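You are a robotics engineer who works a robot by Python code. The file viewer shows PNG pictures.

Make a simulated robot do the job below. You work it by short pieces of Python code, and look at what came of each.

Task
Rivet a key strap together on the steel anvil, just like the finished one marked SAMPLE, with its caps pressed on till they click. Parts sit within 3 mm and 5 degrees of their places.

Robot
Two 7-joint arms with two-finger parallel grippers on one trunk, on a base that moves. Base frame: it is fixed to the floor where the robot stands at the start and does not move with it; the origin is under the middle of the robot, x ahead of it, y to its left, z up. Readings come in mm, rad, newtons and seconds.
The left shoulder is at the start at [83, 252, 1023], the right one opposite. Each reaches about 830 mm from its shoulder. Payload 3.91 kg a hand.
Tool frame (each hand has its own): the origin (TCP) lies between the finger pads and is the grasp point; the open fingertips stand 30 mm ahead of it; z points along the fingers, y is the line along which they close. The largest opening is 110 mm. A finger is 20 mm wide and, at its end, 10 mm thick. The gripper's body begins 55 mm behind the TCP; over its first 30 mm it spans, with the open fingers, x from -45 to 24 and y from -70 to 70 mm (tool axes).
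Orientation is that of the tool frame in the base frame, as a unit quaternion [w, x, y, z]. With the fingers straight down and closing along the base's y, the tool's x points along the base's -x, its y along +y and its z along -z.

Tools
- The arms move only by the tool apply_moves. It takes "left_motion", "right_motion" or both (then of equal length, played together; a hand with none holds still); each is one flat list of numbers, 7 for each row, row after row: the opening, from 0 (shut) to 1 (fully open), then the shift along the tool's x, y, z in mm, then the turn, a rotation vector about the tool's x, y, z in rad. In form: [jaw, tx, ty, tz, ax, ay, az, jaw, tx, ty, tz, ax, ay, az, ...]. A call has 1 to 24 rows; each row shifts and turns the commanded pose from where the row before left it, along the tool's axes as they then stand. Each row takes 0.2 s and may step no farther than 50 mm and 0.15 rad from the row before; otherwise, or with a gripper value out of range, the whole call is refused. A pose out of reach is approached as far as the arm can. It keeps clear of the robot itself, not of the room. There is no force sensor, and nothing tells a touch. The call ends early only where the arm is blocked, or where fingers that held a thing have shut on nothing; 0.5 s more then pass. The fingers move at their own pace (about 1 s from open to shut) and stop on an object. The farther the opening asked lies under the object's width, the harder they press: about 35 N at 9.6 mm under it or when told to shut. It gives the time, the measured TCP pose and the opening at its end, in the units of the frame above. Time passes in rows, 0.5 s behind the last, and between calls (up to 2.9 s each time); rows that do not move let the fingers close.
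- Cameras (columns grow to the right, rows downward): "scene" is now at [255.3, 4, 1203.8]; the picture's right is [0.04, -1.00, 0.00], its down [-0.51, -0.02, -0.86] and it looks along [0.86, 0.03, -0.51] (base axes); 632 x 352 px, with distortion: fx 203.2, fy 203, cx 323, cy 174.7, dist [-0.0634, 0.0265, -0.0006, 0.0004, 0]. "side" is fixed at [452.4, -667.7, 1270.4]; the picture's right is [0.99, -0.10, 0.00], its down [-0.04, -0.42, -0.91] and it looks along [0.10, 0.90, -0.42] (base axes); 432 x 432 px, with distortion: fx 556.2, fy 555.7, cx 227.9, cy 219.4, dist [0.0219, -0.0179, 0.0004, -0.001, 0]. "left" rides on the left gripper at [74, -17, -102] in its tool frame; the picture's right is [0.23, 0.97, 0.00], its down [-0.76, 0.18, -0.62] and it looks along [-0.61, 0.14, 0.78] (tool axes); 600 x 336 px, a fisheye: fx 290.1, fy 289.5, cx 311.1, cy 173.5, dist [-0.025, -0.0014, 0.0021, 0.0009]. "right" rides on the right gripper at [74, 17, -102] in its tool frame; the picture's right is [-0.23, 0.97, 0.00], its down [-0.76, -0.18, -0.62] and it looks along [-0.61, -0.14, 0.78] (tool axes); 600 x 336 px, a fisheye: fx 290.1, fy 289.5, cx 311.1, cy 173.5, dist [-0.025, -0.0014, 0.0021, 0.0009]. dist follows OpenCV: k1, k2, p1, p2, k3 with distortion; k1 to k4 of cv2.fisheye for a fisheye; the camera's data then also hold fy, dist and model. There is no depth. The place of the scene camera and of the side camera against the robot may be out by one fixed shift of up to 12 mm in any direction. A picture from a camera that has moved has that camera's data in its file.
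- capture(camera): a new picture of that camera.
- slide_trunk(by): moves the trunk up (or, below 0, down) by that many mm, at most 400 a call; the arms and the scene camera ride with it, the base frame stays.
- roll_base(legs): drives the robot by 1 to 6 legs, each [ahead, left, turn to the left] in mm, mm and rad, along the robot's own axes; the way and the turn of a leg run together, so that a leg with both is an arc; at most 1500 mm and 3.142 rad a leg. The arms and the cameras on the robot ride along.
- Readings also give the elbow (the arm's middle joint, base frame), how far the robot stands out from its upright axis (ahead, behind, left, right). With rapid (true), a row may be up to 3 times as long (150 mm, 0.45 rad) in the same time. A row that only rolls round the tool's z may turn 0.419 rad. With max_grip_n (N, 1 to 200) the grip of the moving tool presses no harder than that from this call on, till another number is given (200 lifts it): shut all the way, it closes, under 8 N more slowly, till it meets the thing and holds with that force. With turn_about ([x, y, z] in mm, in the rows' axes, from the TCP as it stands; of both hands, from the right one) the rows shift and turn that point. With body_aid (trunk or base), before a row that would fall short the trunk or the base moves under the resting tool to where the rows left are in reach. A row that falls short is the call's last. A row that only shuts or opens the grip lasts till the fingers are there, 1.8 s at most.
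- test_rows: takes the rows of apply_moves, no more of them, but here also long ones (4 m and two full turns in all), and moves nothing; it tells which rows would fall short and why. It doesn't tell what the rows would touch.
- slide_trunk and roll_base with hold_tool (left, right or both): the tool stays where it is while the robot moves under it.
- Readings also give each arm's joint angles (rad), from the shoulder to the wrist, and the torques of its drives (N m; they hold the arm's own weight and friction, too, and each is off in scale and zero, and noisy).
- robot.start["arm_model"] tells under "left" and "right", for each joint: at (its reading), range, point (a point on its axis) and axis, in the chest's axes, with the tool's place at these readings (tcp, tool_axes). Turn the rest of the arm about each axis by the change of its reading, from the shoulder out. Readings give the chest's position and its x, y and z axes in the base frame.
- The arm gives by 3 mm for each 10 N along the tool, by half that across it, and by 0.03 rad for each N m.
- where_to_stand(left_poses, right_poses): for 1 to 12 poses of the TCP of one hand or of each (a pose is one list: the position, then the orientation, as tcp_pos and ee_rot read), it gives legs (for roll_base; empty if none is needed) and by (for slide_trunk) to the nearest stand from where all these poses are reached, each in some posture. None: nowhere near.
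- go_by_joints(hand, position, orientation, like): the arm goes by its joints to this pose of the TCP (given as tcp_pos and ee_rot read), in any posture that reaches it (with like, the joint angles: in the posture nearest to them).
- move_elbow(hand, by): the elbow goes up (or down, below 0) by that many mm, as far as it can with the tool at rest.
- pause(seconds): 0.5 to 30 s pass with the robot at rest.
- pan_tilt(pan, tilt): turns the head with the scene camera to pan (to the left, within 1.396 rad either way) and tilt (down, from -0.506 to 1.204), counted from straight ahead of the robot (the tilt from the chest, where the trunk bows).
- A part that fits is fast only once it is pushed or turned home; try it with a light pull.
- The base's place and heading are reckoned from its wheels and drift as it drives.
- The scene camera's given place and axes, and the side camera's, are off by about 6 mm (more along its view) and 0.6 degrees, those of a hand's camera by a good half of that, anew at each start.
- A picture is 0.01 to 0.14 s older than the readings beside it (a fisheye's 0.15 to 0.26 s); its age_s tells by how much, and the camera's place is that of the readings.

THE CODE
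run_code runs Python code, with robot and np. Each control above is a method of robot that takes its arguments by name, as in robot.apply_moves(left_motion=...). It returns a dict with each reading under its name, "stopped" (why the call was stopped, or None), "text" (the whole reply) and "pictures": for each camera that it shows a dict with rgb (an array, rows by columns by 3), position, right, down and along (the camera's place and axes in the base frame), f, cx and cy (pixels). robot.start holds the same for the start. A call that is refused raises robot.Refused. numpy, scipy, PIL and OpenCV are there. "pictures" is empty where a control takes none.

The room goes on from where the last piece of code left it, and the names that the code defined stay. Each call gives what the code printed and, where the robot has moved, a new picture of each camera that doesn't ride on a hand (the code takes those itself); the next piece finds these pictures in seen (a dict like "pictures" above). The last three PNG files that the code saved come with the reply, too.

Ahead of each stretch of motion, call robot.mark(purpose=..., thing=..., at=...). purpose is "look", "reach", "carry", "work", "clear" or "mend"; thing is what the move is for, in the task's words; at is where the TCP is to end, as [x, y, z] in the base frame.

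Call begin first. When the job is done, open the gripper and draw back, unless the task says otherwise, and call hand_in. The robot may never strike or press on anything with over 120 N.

Request:
begin()

```text
The code runs in /workdir/runs/start0.
time: 0.0
left_tcp_pos: [526.1, 246.8, 1059.7]
left_ee_rot: [0.001, 0.0, 1.0, 0.0]
left_gripper_width: 109.8
left_joint angles: [2.484, 0.714, -1.33, 1.559, -1.318, 2.011, -2.211]
left_joint torques: [16.64, -3.14, 7.63, -1.25, -0.02, -0.24, -0.13]
left_elbow: [337.3, 445.6, 1109.5]
right_tcp_pos: [400.7, -159.3, 1156.0]
right_ee_rot: [0.0, 0.001, 1.0, -0.001]
right_gripper_width: 110.2
right_joint angles: [2.803, 0.604, -1.349, 1.723, -0.909, 2.009, -1.808]
right_joint torques: [12.58, -1.35, 5.86, -3.62, -0.09, -0.15, 0.01]
right_elbow: [312.5, -413.5, 1200.2]
trunk travel left (down, up): [-283.0, 231.0]
robot x, y, heading: [-0.4, -2.1, 0.005]
stands out: [578.0, 318.0, 523.0, 488.0]
chest position: [66.5, 0.7, 1033.9]
chest axes: [[0.8241, 0.0, -0.5664], [0.0, 1.0, 0.0], [0.5664, 0.0, 0.8241]]
head pan, tilt: [0.037, 0.531]
at 0 s; pictures: scene, side
```

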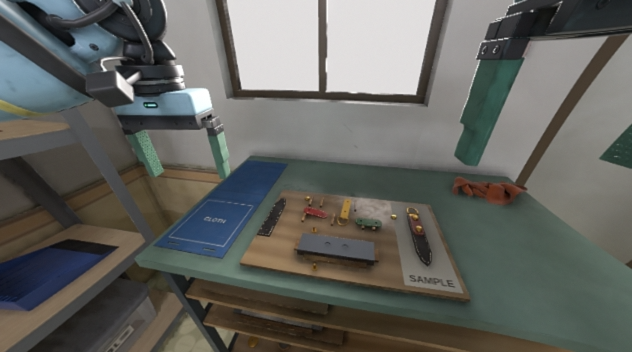

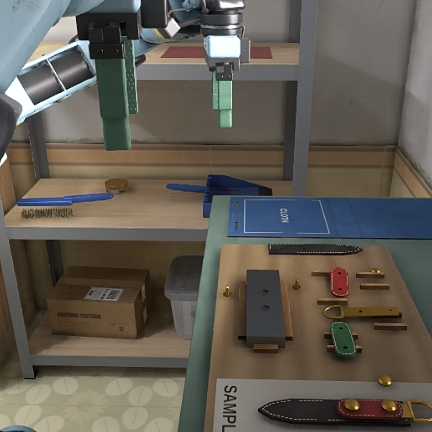

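```python
from PIL import Image
import cv2
print(robot.start.keys())
print(robot.start['pictures'].keys())
P={}
for c in ['scene','side','left','right']:
    r=robot.capture(camera=c)
    P[c]=r['pictures'][c]
    print(c,{k:v for k,v in P[c].items() if k!='rgb'})
def up(p,box,s,name):
    im=Image.fromarray(p['rgb']).crop(box)
    im.resize((int(im.width*s),int(im.height*s)),Image.BICUBIC).save(name)
up(P['scene'],(230,170,480,310),6,'a.png')
up(P['side'],(200,230,432,432),5,'b.png')
Image.fromarray(np.vstack([P['left']['rgb'],P['right']['rgb']])).resize((1200,1344),Image.BICUBIC).save('c.png')
```

```text
dict_keys(['stopped', 'text', 'time', 'left_tcp_pos', 'left_ee_rot', 'left_gripper_width', 'left_joint angles', 'left_joint torques', 'left_elbow', 'right_tcp_pos', 'right_ee_rot', 'right_gripper_width', 'right_joint angles', 'right_joint torques', 'right_elbow', 'trunk travel left (down, up)', 'robot x, y, heading', 'stands out', 'chest position', 'chest axes', 'head pan, tilt', 'pictures', 'arm_model'])
dict_keys(['scene', 'right', 'left', 'side'])
scene {'position': array([ 255.3,    4. , 1203.8]), 'right': array([ 0.0374, -0.9993,  0.    ]), 'down': array([-0.5064, -0.019 , -0.8621]), 'along': array([ 0.8615,  0.0323, -0.5067]), 'f': 203.2, 'cx': 323.0, 'cy': 174.7, 'fy': 203.0, 'dist': array([-0.0634,  0.0265, -0.0006,  0.0004,  0.    ]), 'model': 'radial', 'age_s': 0.031}
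side {'position': array([ 452.4, -667.7, 1270.4]), 'right': array([ 0.9945, -0.1047,  0.    ]), 'down': array([-0.044 , -0.4182, -0.9073]), 'along': array([ 0.095 ,  0.9023, -0.4205]), 'f': 556.2, 'cx': 227.9, 'cy': 219.4, 'fy': 555.7, 'dist': array([ 0.0219, -0.0179,  0.0004, -0.001 ,  0.    ]), 'model': 'radial', 'age_s': 0.081}
left {'position': array([ 451.9,  228.1, 1162.4]), 'right': array([-0.2291,  0.9734,  0.0013]), 'down': array([0.761 , 0.1782, 0.6238]), 'along': array([ 0.6069,  0.1439, -0.7816]), 'f': 290.1, 'cx': 311.1, 'cy': 173.5, 'fy': 289.5, 'dist': array([-0.025 , -0.0014,  0.0021,  0.0009]), 'model': 'fisheye', 'age_s': 0.194}
right {'position': array([ 327.5, -142.1, 1259. ]), 'right': array([ 2.279e-01,  9.736e-01, -7.000e-04]), 'down': array([ 0.7612, -0.1778,  0.6238]), 'along': array([ 0.6073, -0.1426, -0.7816]), 'f': 290.1, 'cx': 311.1, 'cy': 173.5, 'fy': 289.5, 'dist': array([-0.025 , -0.0014,  0.0021,  0.0009]), 'model': 'fisheye', 'age_s': 0.201}
at 0 s; pictures: a.png, b.png, c.png
```

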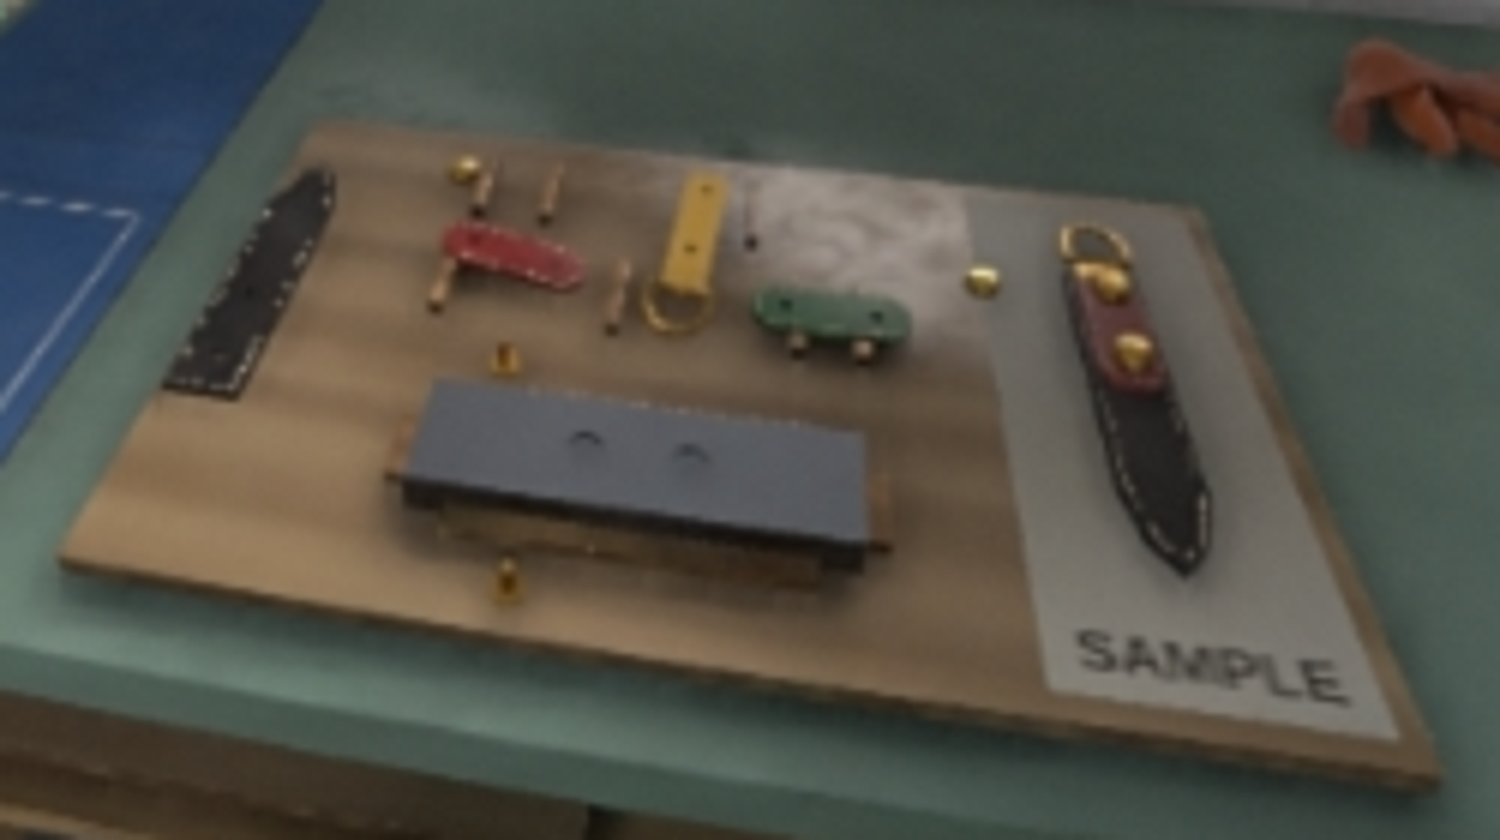

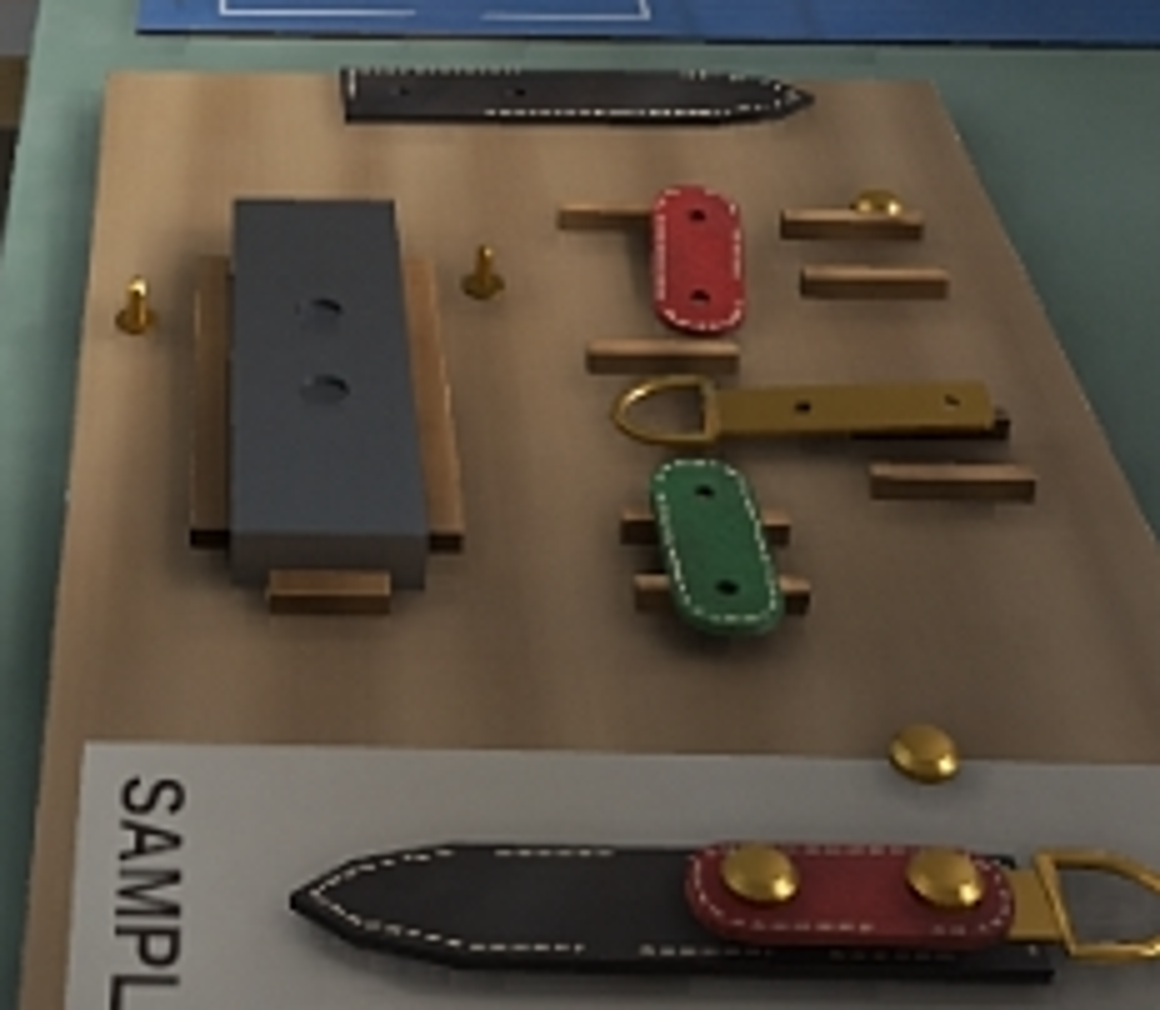

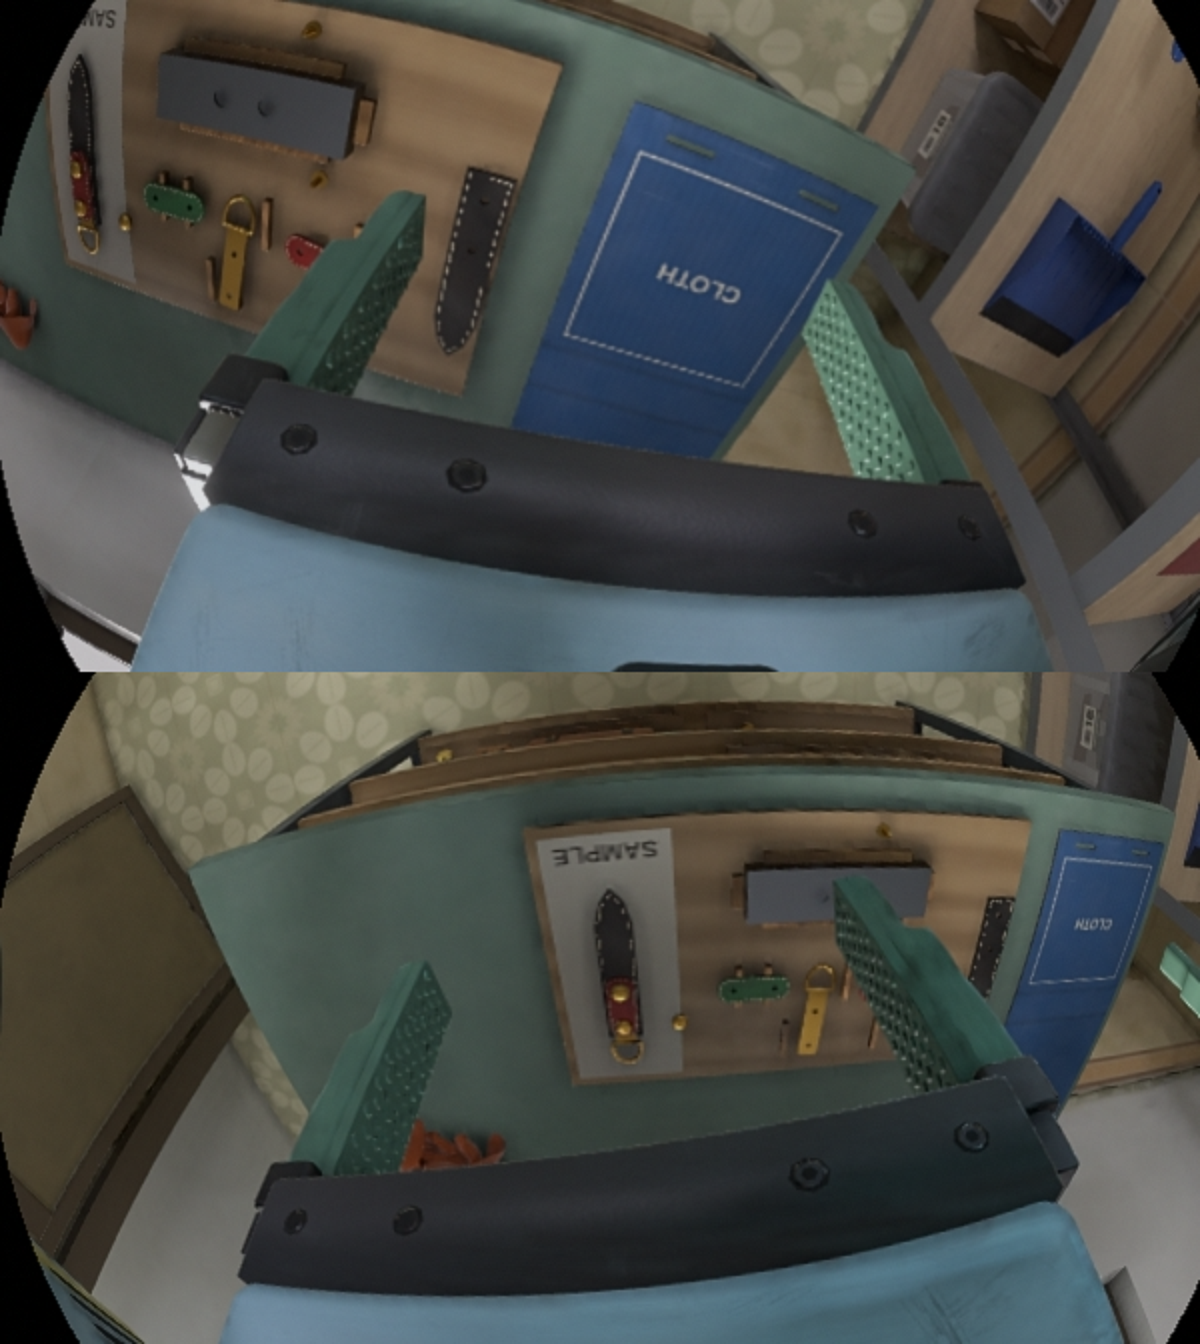

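```python
from scipy.spatial.transform import Rotation as Rot
from scipy.optimize import least_squares
def avg(cam,n=8):
    ps=[robot.capture(camera=cam)['pictures'][cam] for _ in range(n)]
    p=dict(ps[-1]); p['rgb']=np.clip(np.mean([q['rgb'].astype(float) for q in ps],0)+.5,0,255).astype(np.uint8)
    return p
def Rcam(p):
    M=np.array([p['right'],p['down'],p['along']],float).T
    u,s,vt=np.linalg.svd(M); return u@vt
def proj(p,X):
    X=np.atleast_2d(np.array(X,float))
    c=(X-p['position'])@Rcam(p)
    d=p['dist']
    if p['model']=='fisheye':
        r=np.hypot(c[:,0],c[:,1])+1e-12; th=np.arctan2(r,c[:,2])
        td=th*(1+d[0]*th**2+d[1]*th**4+d[2]*th**6+d[3]*th**8)
        x=c[:,0]/r*td; y=c[:,1]/r*td
    else:
        a=c[:,0]/c[:,2]; b=c[:,1]/c[:,2]; r2=a*a+b*b
        k=1+d[0]*r2+d[1]*r2**2+d[4]*r2**3
        x=a*k+2*d[2]*a*b+d[3]*(r2+2*a*a); y=b*k+d[2]*(r2+2*b*b)+2*d[3]*a*b
    return np.stack([x*p['f']+p['cx'],y*p['fy']+p['cy']],1)
def ray(p,uv):
    K=np.array([[p['f'],0,p['cx']],[0,p['fy'],p['cy']],[0,0,1]])
    pt=np.array(uv,float).reshape(1,1,2)
    if p['model']=='fisheye': n=cv2.fisheye.undistortPoints(pt,K,np.array(p['dist'],float))
    else: n=cv2.undistortPointsIter(pt,K,np.array(p['dist'],float),None,None,(3,100,1e-9))
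    v=Rcam(p)@np.array([n[0,0,0],n[0,0,1],1]); return v/np.linalg.norm(v)
def onz(p,uv,z):
    v=ray(p,uv); return p['position']+v*(z-p['position'][2])/v[2]
def tri(obs):
    A=np.zeros((3,3));b=np.zeros(3)
    for p,uv in obs:
        v=ray(p,uv);M=np.eye(3)-np.outer(v,v);A+=M;b+=M@p['position']
    X=np.linalg.solve(A,b)
    return X,[np.round(proj(p,X)[0]-uv,1) for p,uv in obs]
from PIL import ImageDraw
def zoom(p,box,s,name=None,gain=1.0,step=10,pts=None,gamma=1.0):
    a=np.clip(255*(p['rgb'].astype(float)/255*gain)**gamma,0,255).astype(np.uint8)
    im=Image.fromarray(a).crop(box); im=im.resize((int(im.width*s),int(im.height*s)),Image.LANCZOS)
    d=ImageDraw.Draw(im)
    for u in range((box[0]//step+1)*step,box[2],step):
        x=(u-box[0]+.5)*s; d.line([(x,0),(x,8)],fill=(255,255,0)); d.text((x+2,8),str(u),fill=(255,255,0))
    for v in range((box[1]//step+1)*step,box[3],step):
        y=(v-box[1]+.5)*s; d.line([(0,y),(8,y)],fill=(255,255,0)); d.text((10,y-5),str(v),fill=(255,255,0))
    if pts is not None:
        for u,v in pts:
            x=(u-box[0]+.5)*s;y=(v-box[1]+.5)*s; d.ellipse([x-1.5,y-1.5,x+1.5,y+1.5],fill=(0,255,255))
    if name: im.save(name)
    return im
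np.set_printoptions(precision=2,suppress=True,linewidth=150)
P0={c:avg(c,10) for c in ['scene','side','left','right']}
print(robot.capture(camera='side')['text'])
zoom(P0['side'],(290,250,432,370),9,'a.png',gain=1.4)
zoom(P0['side'],(250,365,432,432),8,'b.png',gain=1.6)
zoom(P0['left'],(20,0,290,200),5,'c.png',gain=1.3)
```

```text
taken
at 0 s; pictures: a.png, b.png, c.png
```

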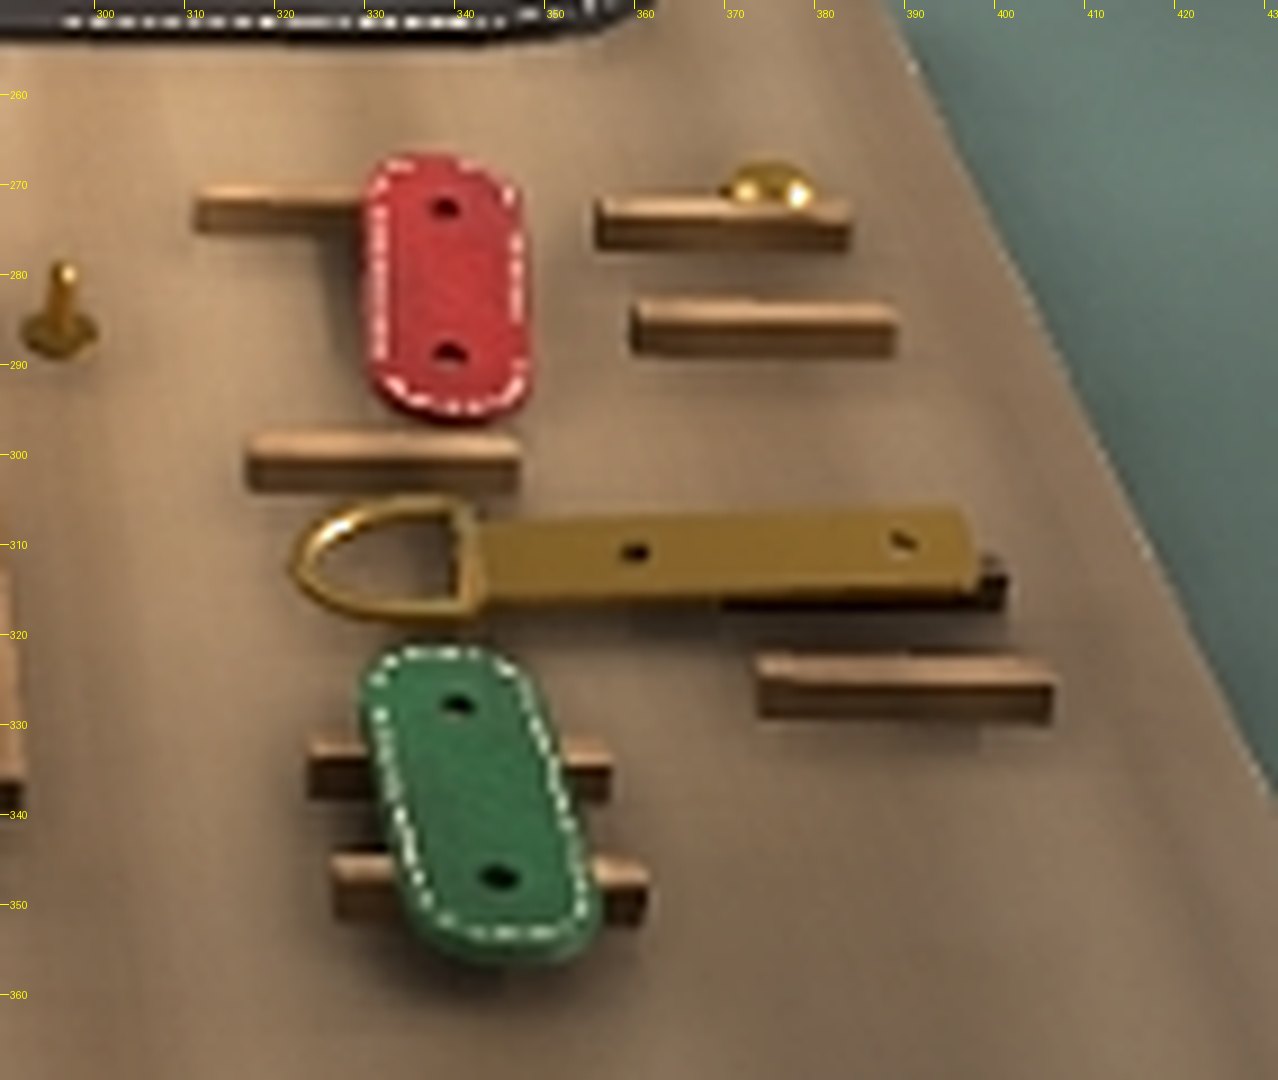

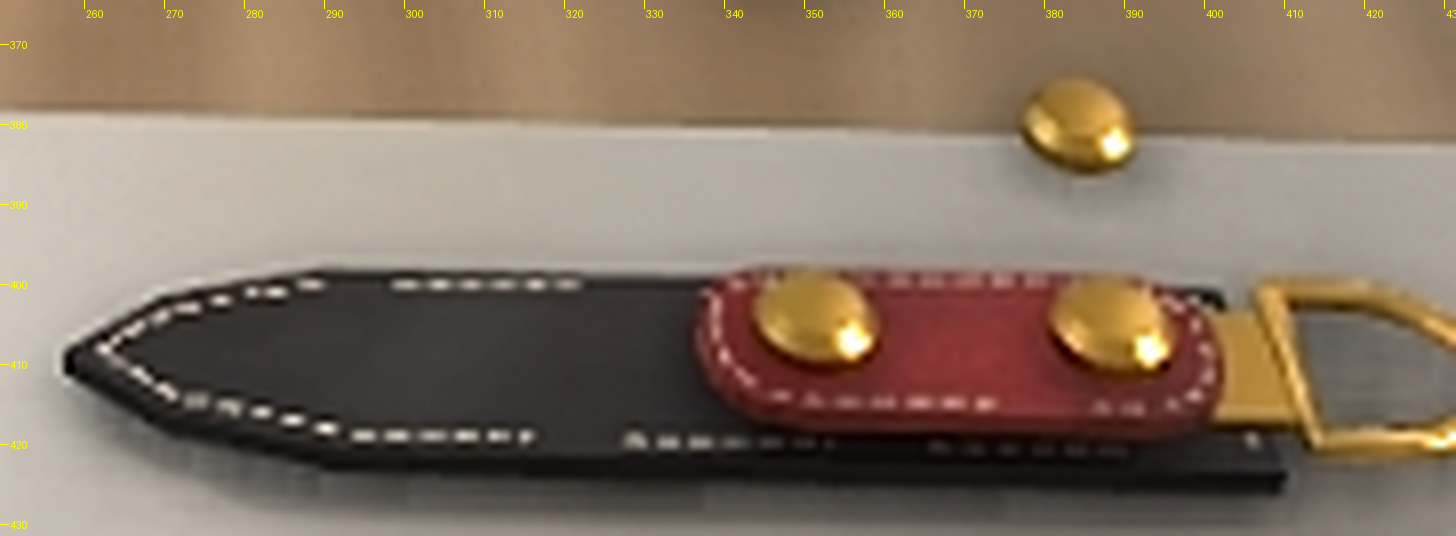

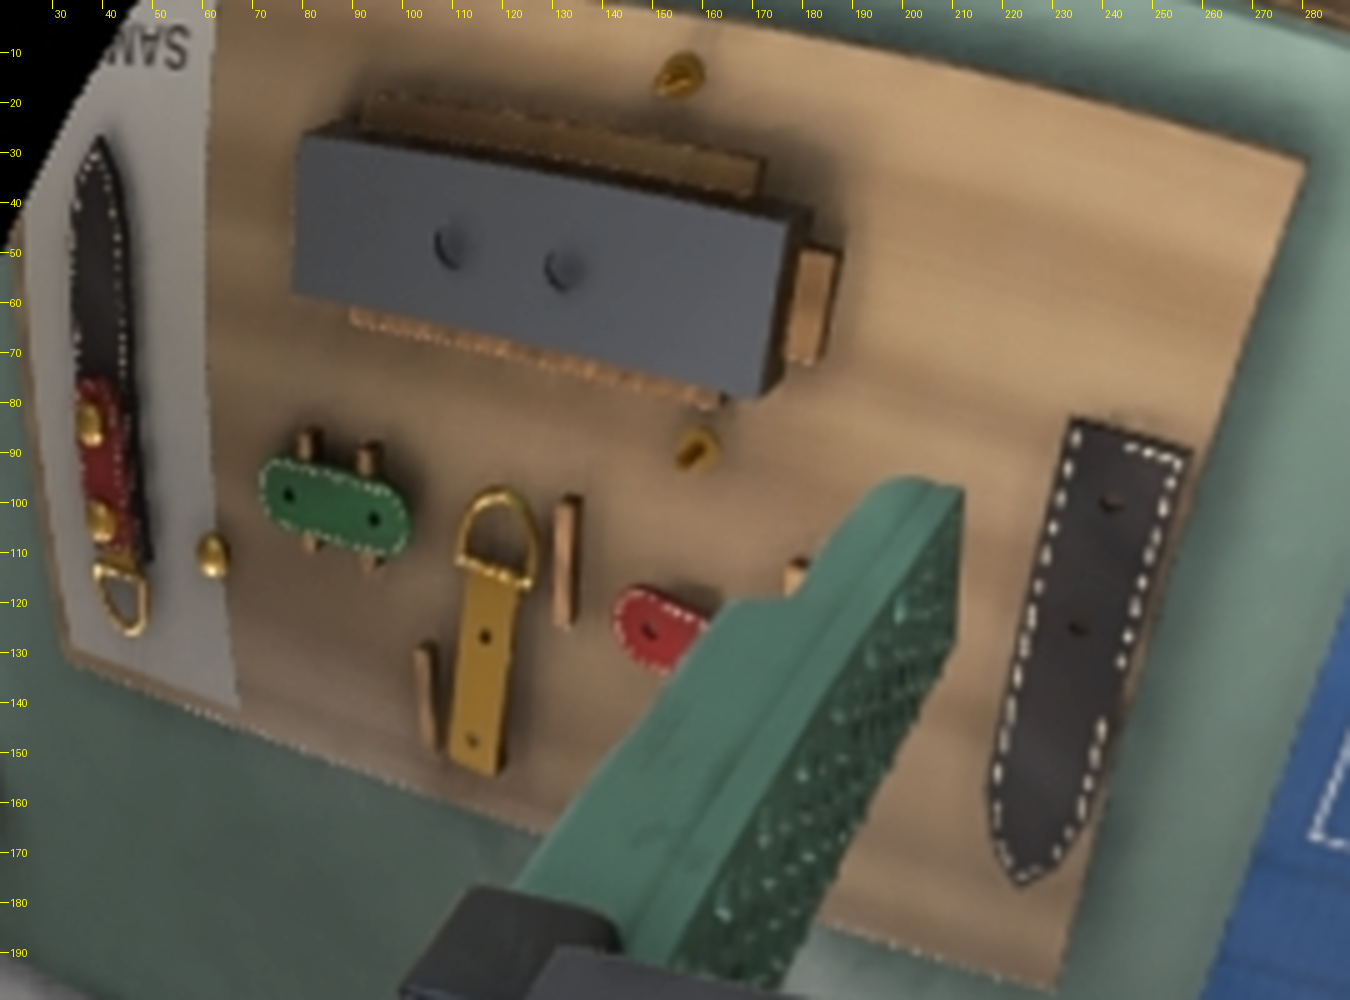

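```python
zoom(P0['side'],(205,235,395,365),7,'a.png',gain=1.5)
zoom(P0['scene'],(235,185,405,280),9,'b.png',gain=1.6)
zoom(P0['right'],(255,60,525,215),5.5,'c.png',gain=1.6)
```

```text
at 0 s; pictures: a.png, b.png, c.png
```

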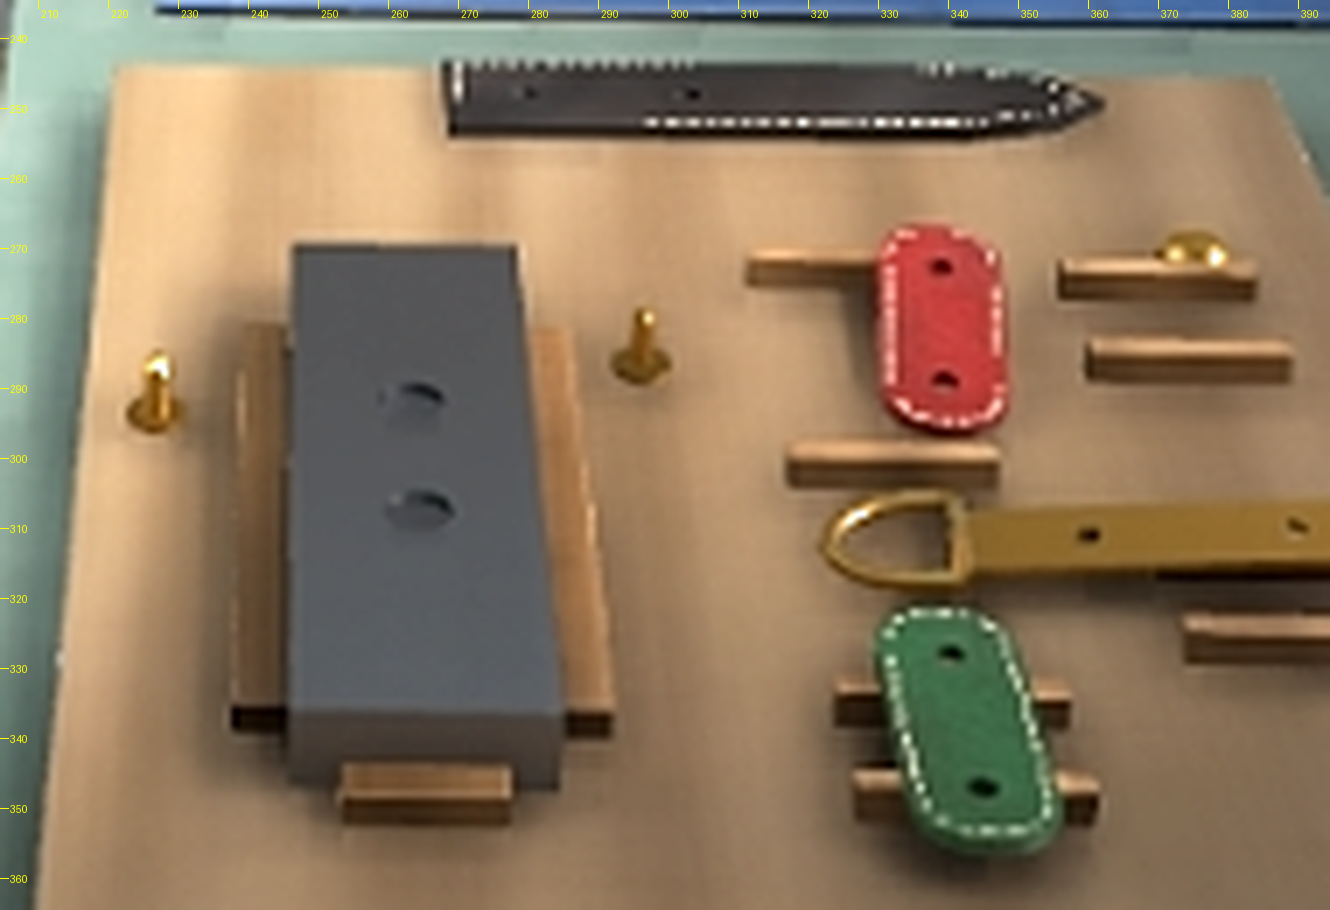

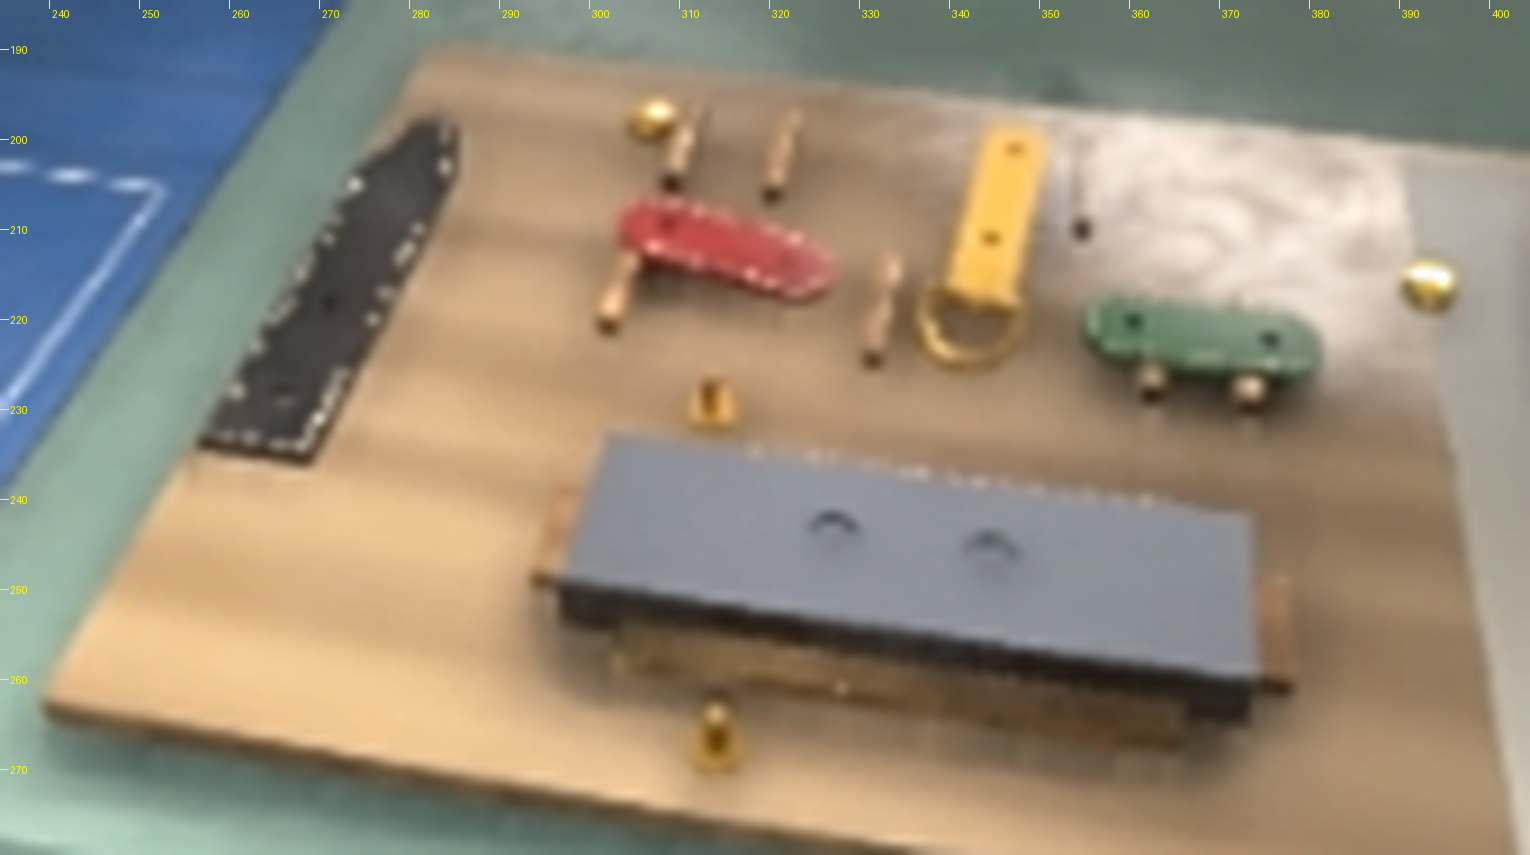

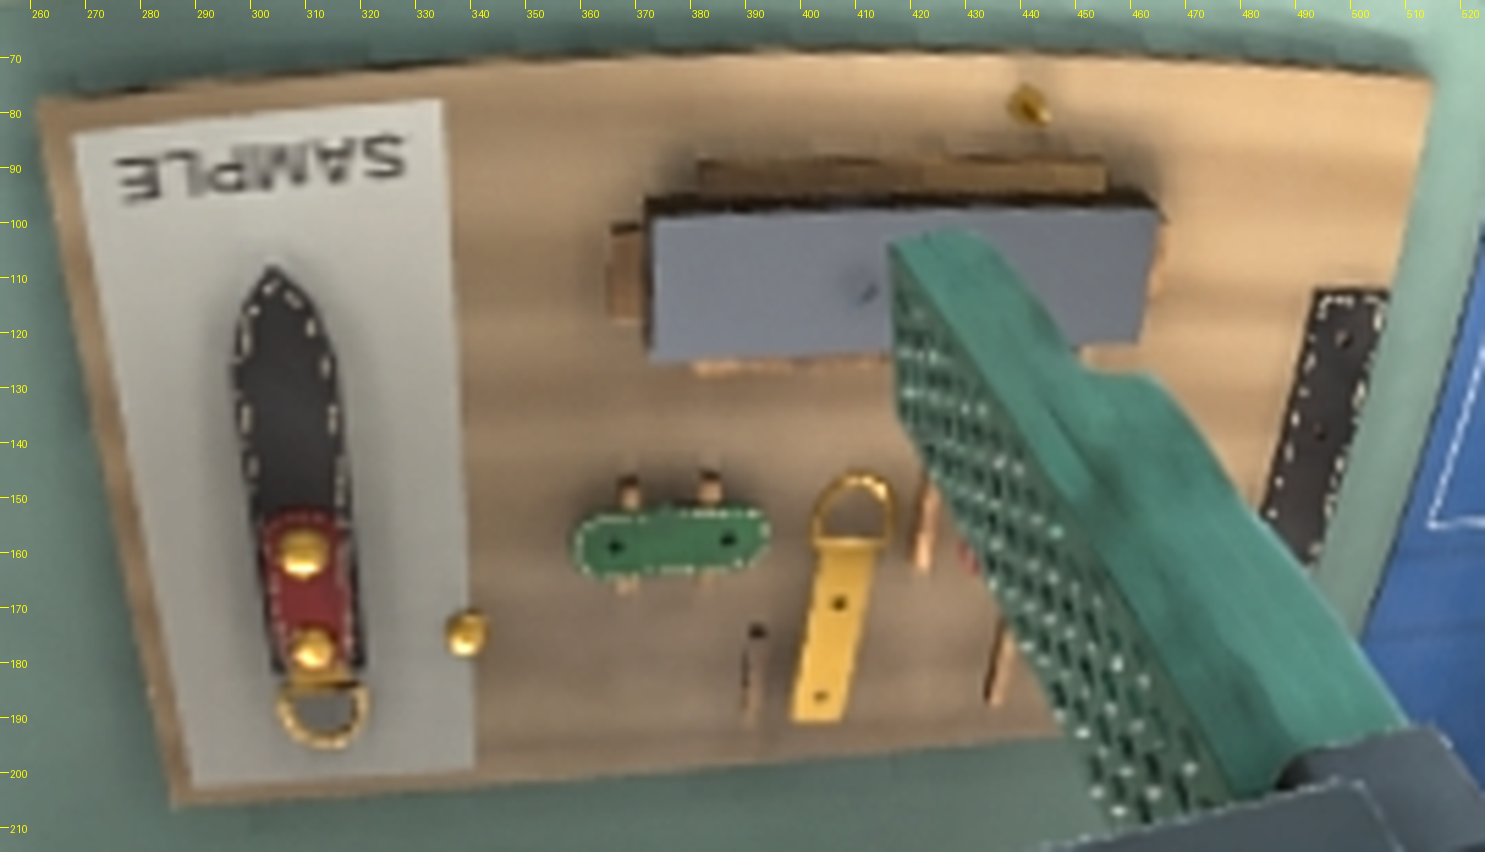

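```python
def Z(b0,b1,s): return lambda x,y:(b0+x/s-.5,b1+y/s-.5)
sa=Z(205,235,7); s0=Z(290,250,9); sb=Z(250,365,8); lf=Z(20,0,5); sc=Z(235,185,9); rt=Z(255,60,5.5)
O={
'anvNL':dict(side=sa(292,244),scene=sc(562,582),left=lf(790,222),right=rt(1157,207)),
'anvFL':dict(side=sa(516,245),scene=sc(607,433),left=lf(757,397),right=rt(1139,343)),
'anvNR':dict(side=sa(288,712),scene=sc(1256,686),left=lf(302,134),right=rt(651,215)),
'anvFR':dict(side=sa(563,712),scene=sc(1252,514),left=lf(293,291),right=rt(651,363)),
'dimL':dict(side=sa(412,399),scene=sc(833,528),left=lf(566,270)),
'dimR':dict(side=sa(420,510),scene=sc(990,549),left=lf(453,247)),
'gL':dict(side=s0(457,704),scene=sc(1134,321),left=lf(374,519),right=rt(728,540)),
'gR':dict(side=s0(498,877),scene=sc(1271,340),left=lf(289,495),right=rt(616,546)),
'yN':dict(side=s0(635,552),scene=sc(991,238),left=lf(485,637),right=rt(839,603)),
'yF':dict(side=s0(903,541),scene=sc(1016,149),left=lf(472,741),right=rt(821,696)),
'rL':dict(side=s0(445,208),scene=sc(668,223)),
'rR':dict(side=s0(450,353),scene=sc(785,263),left=lf(649,631)),
'kN':dict(side=sa(529,93),scene=sc(284,398),left=lf(1111,502),right=rt(1344,338)),
'kF':dict(side=sa(693,94),scene=sc(329,302),left=lf(1078,627),right=rt(1321,435)),
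'ktip':dict(side=sa(1105,101),scene=sc(441,116),left=lf(1020,887)),
'kc1':dict(side=sa(443,61),scene=sc(197,442),left=lf(1193,452)),
'kc2':dict(side=sa(449,127),scene=sc(312,458),left=lf(1070,419),right=rt(1315,290)),
'bNL':dict(side=sa(116,66),scene=sc(42,703),left=lf(1307,162),right=rt(1434,80)),
'bFL':dict(side=sa(1268,77),scene=sc(431,43),left=lf(1055,990)),
'postN':dict(side=sa(155,411),scene=sc(716,752),left=lf(682,74),right=rt(1027,104)),
'postF':dict(side=sa(641,364),scene=sc(713,411),left=lf(698,449)),
'postNt':dict(side=sa(157,355),scene=sc(716,710),left=lf(660,89),right=rt(1044,117)),
'postFt':dict(side=sa(644,312),scene=sc(712,380),left=lf(680,464)),
'capR':dict(side=sb(1080,124),scene=sc(1429,284),left=lf(212,555),right=rt(467,634)),
'capL':dict(side=s0(771,190),scene=sc(654,118)),
'sc1':dict(side=sb(815,318),left=lf(90,424),right=rt(302,553)),
'sc2':dict(side=sb(1112,324),left=lf(101,522),right=rt(313,649)),
'stip':dict(side=sb(65,352),left=lf(99,137),right=rt(272,267)),
'papF':dict(left=lf(240,708),right=rt(474,767)),
}
cams=['scene','side','left','right']
def adj(p,d):
    q=dict(p); R=Rot.from_rotvec(d[3:]).as_matrix()@Rcam(p)
    q['position']=p['position']+d[:3]; q['right'],q['down'],q['along']=R.T; return q
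names=list(O)
X0=np.array([tri([(P0[c],uv) for c,uv in O[n].items()])[0] for n in names])
def res(v):
    D=v[:24].reshape(4,6);X=v[24:].reshape(-1,3);r=[]
    Q={c:adj(P0[c],D[i]) for i,c in enumerate(cams)}
    for n,x in zip(names,X):
        for c,uv in O[n].items(): r+=list((proj(Q[c],x)[0]-uv)/.35)
    for i in range(4):
        k=1 if i<2 else .55
        r+=list(D[i,:3]/(5*k))+list(D[i,3:]/(.007*k))
    z=lambda n:X[names.index(n),2]
    for n in ['anvFL','anvNR','anvFR','dimL','dimR']: r.append((z(n)-z('anvNL'))/.2)
    r.append((z('bNL')-z('bFL'))/.2); r.append((z('sc1')-z('sc2'))/.2); r.append((z('postN')-z('postF'))/.3);r.append((z('capL')-z('capR'))/.5)
    return np.array(r)
s=least_squares(res,np.r_[np.zeros(24),X0.ravel()],loss='soft_l1')
D0=s.x[:24].reshape(4,6);XX=dict(zip(names,s.x[24:].reshape(-1,3)))
print(D0[:,:3],D0[:,3:]*57.3,np.std(s.fun))
for n,x0 in zip(names,X0): print(n,XX[n],x0)
Q0={c:adj(P0[c],D0[i]) for i,c in enumerate(cams)}
```

```text
[[-3.07  8.27 -2.73]
 [-0.01 -0.46 -3.9 ]
 [ 2.67 -1.3   2.82]
 [-1.23  0.02 -0.31]] [[-0.23  0.1  -0.01]
 [-0.07  0.27  0.37]
 [ 0.04  0.18 -0.06]
 [-0.15  0.09  0.08]] 0.5907378729597514
anvNL [552.95  80.71 828.7 ] [555.74  79.68 830.84]
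anvFL [602.43  74.72 828.73] [604.89  73.57 831.69]
anvNR [530.53 -87.76 828.55] [532.56 -88.27 830.32]
anvFR [580.45 -94.22 828.73] [582.2  -95.26 831.71]
dimL [570.25  13.59 828.79] [573.01  11.81 832.32]
dimR [565.16 -26.49 828.75] [567.9  -28.16 832.06]
gL [659.28 -74.39 822.03] [661.33 -75.58 824.55]
gR [ 653.89 -113.88  821.56] [ 655.67 -114.9   824.08]
yN [699.27 -34.54 818.99] [701.58 -35.82 821.32]
yF [738.12 -43.93 824.65] [740.48 -45.43 826.89]
rL [698.35  68.08 821.24] [702.02  61.89 828.47]
rR [688.64  29.72 816.13] [691.78  27.9  818.22]
kN [624.06 172.52 814.44] [626.82 171.17 817.45]
kF [664.39 167.55 814.81] [667.53 166.77 817.4 ]
ktip [764.97 155.21 813.17] [769.18 153.44 814.62]
kc1 [605.87 192.29 814.16] [609.33 190.45 817.3 ]
kc2 [602.21 158.36 813.63] [604.99 156.86 816.7 ]
bNL [524.54 206.57 810.07] [527.49 204.9  813.75]
bFL [811.67 168.67 810.1 ] [816.34 166.95 812.04]
postN [518.29  39.61 813.09] [520.69  38.69 816.12]
postF [626.55  48.21 813.06] [629.63  46.46 815.5 ]
postNt [519.11  40.11 826.58] [521.47  39.07 829.5 ]
postFt [626.19  48.54 825.64] [629.26  46.61 828.16]
capR [ 686.02 -170.31  814.54] [ 687.89 -171.29  817.08]
capL [761.42  79.31 814.55] [765.12  73.11 821.93]
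sc1 [ 630.29 -217.35  826.5 ] [ 632.55 -215.68  826.88]
sc2 [ 670.19 -222.62  826.53] [ 672.65 -221.43  827.29]
stip [ 529.25 -203.14  816.64] [ 531.12 -200.78  817.45]
papF [ 755.54 -178.67  811.13] [ 756.2  -177.98  810.4 ]
at 0 s; pictures: none, as the robot has not moved
```

```python
def ortho(p,c,half,z,s,name=None,gain=1.4,step=10,ang=0.,pts=None,gamma=1.0,grid=False):
    # picture: up = +x, left = +y (turned by ang)
    hx,hy=half if hasattr(half,'__len__') else (half,half)
    H,W=int(2*hx*s),int(2*hy*s)
    a=hx-(np.arange(H)+.5)/s; b=hy-(np.arange(W)+.5)/s
    A,B=np.meshgrid(a,b,indexing='ij'); ca,sn=np.cos(ang),np.sin(ang)
    X=np.stack([c[0]+ca*A-sn*B,c[1]+sn*A+ca*B,np.full_like(A,z)],-1).reshape(-1,3)
    uv=proj(p,X).reshape(H,W,2).astype(np.float32)
    im=cv2.remap(p['rgb'],uv[...,0],uv[...,1],cv2.INTER_CUBIC)
    im=Image.fromarray(np.clip(255*(im/255.*gain)**gamma,0,255).astype(np.uint8)); d=ImageDraw.Draw(im)
    ox,oy=(c[0],c[1]) if ang==0 else (0,0)
    for x in range(int(np.ceil((ox-hx)/step))*step,int(ox+hx)+1,step):
        r=(ox+hx-x)*s; d.line([(0,r),(8,r)],fill=(255,255,0)); d.text((10,r-5),str(x),fill=(255,255,0))
        if grid:
            for y in range(int(np.ceil((oy-hy)/step))*step,int(oy+hy)+1,step):
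                q=(oy+hy-y)*s; d.ellipse([q-1,r-1,q+1,r+1],fill=(255,255,255))
    for y in range(int(np.ceil((oy-hy)/step))*step,int(oy+hy)+1,step):
        q=(oy+hy-y)*s; d.line([(q,0),(q,8)],fill=(255,255,0)); d.text((q+2,8),str(y),fill=(255,255,0))
    if pts is not None:
        for P_ in pts:
            dx,dy=P_[0]-c[0],P_[1]-c[1]; r=(hx-(ca*dx+sn*dy))*s; q=(hy-(-sn*dx+ca*dy))*s
            d.ellipse([q-1.5,r-1.5,q+1.5,r+1.5],fill=(0,255,255))
    if name: im.save(name)
    return im
ortho(Q0['side'],(650,-20),(165,250),814,3,'a.png',step=20)
ortho(Q0['left'],(650,-20),(165,250),814,3,'b.png',step=20)
ims=[ortho(Q0[c],(625,-215),(110,40),822,5,step=20,gain=1.8) for c in cams]
Image.fromarray(np.hstack([np.array(i) for i in ims])).save('c.png')
print(robot.start['arm_model'])
```

```text
{'left': {'at': [2.48413, 0.71471, -1.32907, 1.55893, -1.31825, 2.00992, -2.21116], 'range': [[-1.15192, 2.96706], [-0.40143, 2.56563], [-2.56563, 2.56563], [0.03491, 2.51327], [-2.86234, 2.86234], [-2.00713, 2.00713], [-3.00197, 3.00197]], 'point': [[20.0, 182.0, 0.0], [20.0, 252.0, 0.0], [66.1, 317.4, 59.7], [179.6, 448.1, 218.5], [213.5, 396.7, 300.7], [256.3, 245.1, 438.0], [287.5, 245.1, 392.6]], 'axis': [[0.0, -1.0, 0.0], [-0.7915, 0.0, 0.6112], [-0.4616, -0.6554, -0.5978], [0.8644, -0.1808, -0.4693], [-0.2049, 0.7256, -0.6569], [0.6606, 0.5977, 0.4542], [-0.5666, 0.0001, 0.824]], 'slides': [False, False, False, False, False, False, False], 'tcp': [364.0, 245.1, 281.4], 'tool_axes': [[-0.824, -0.0003, -0.5666], [-0.0002, 1.0, -0.0002], [0.5666, -0.0001, -0.824]]}, 'right': {'at': [2.80282, 0.60353, -1.34896, 1.72299, -0.91001, 2.00975, -1.80781], 'range': [[-1.15192, 2.96706], [-0.40143, 2.56563], [-2.56563, 2.56563], [0.03491, 2.51327], [-2.86234, 2.86234], [-2.00713, 2.00713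], [-3.00197, 3.00197]], 'point': [[20.0, -182.0, 0.0], [20.0, -252.0, 0.0], [47.3, -308.7, 77.5], [110.3, -416.8, 276.3], [112.0, -343.5, 348.3], [98.5, -159.7, 446.6], [129.6, -159.7, 401.3]], 'axis': [[0.0, -1.0, 0.0], [0.9432, 0.0, -0.3323], [0.2736, -0.5676, 0.7765], [-0.9616, -0.1811, 0.2064], [-0.0647, 0.8799, 0.4707], [-0.8009, 0.2356, -0.5505], [0.5664, -0.0005, -0.8241]], 'slides': [False, False, False, False, False, False, False], 'tcp': [206.1, -159.8, 290.0], 'tool_axes': [[-0.8241, 0.0009, -0.5664], [0.001, 1.0, 0.0001], [0.5664, -0.0005, -0.8241]]}}
at 0 s; pictures: a.png, b.png, c.png
```

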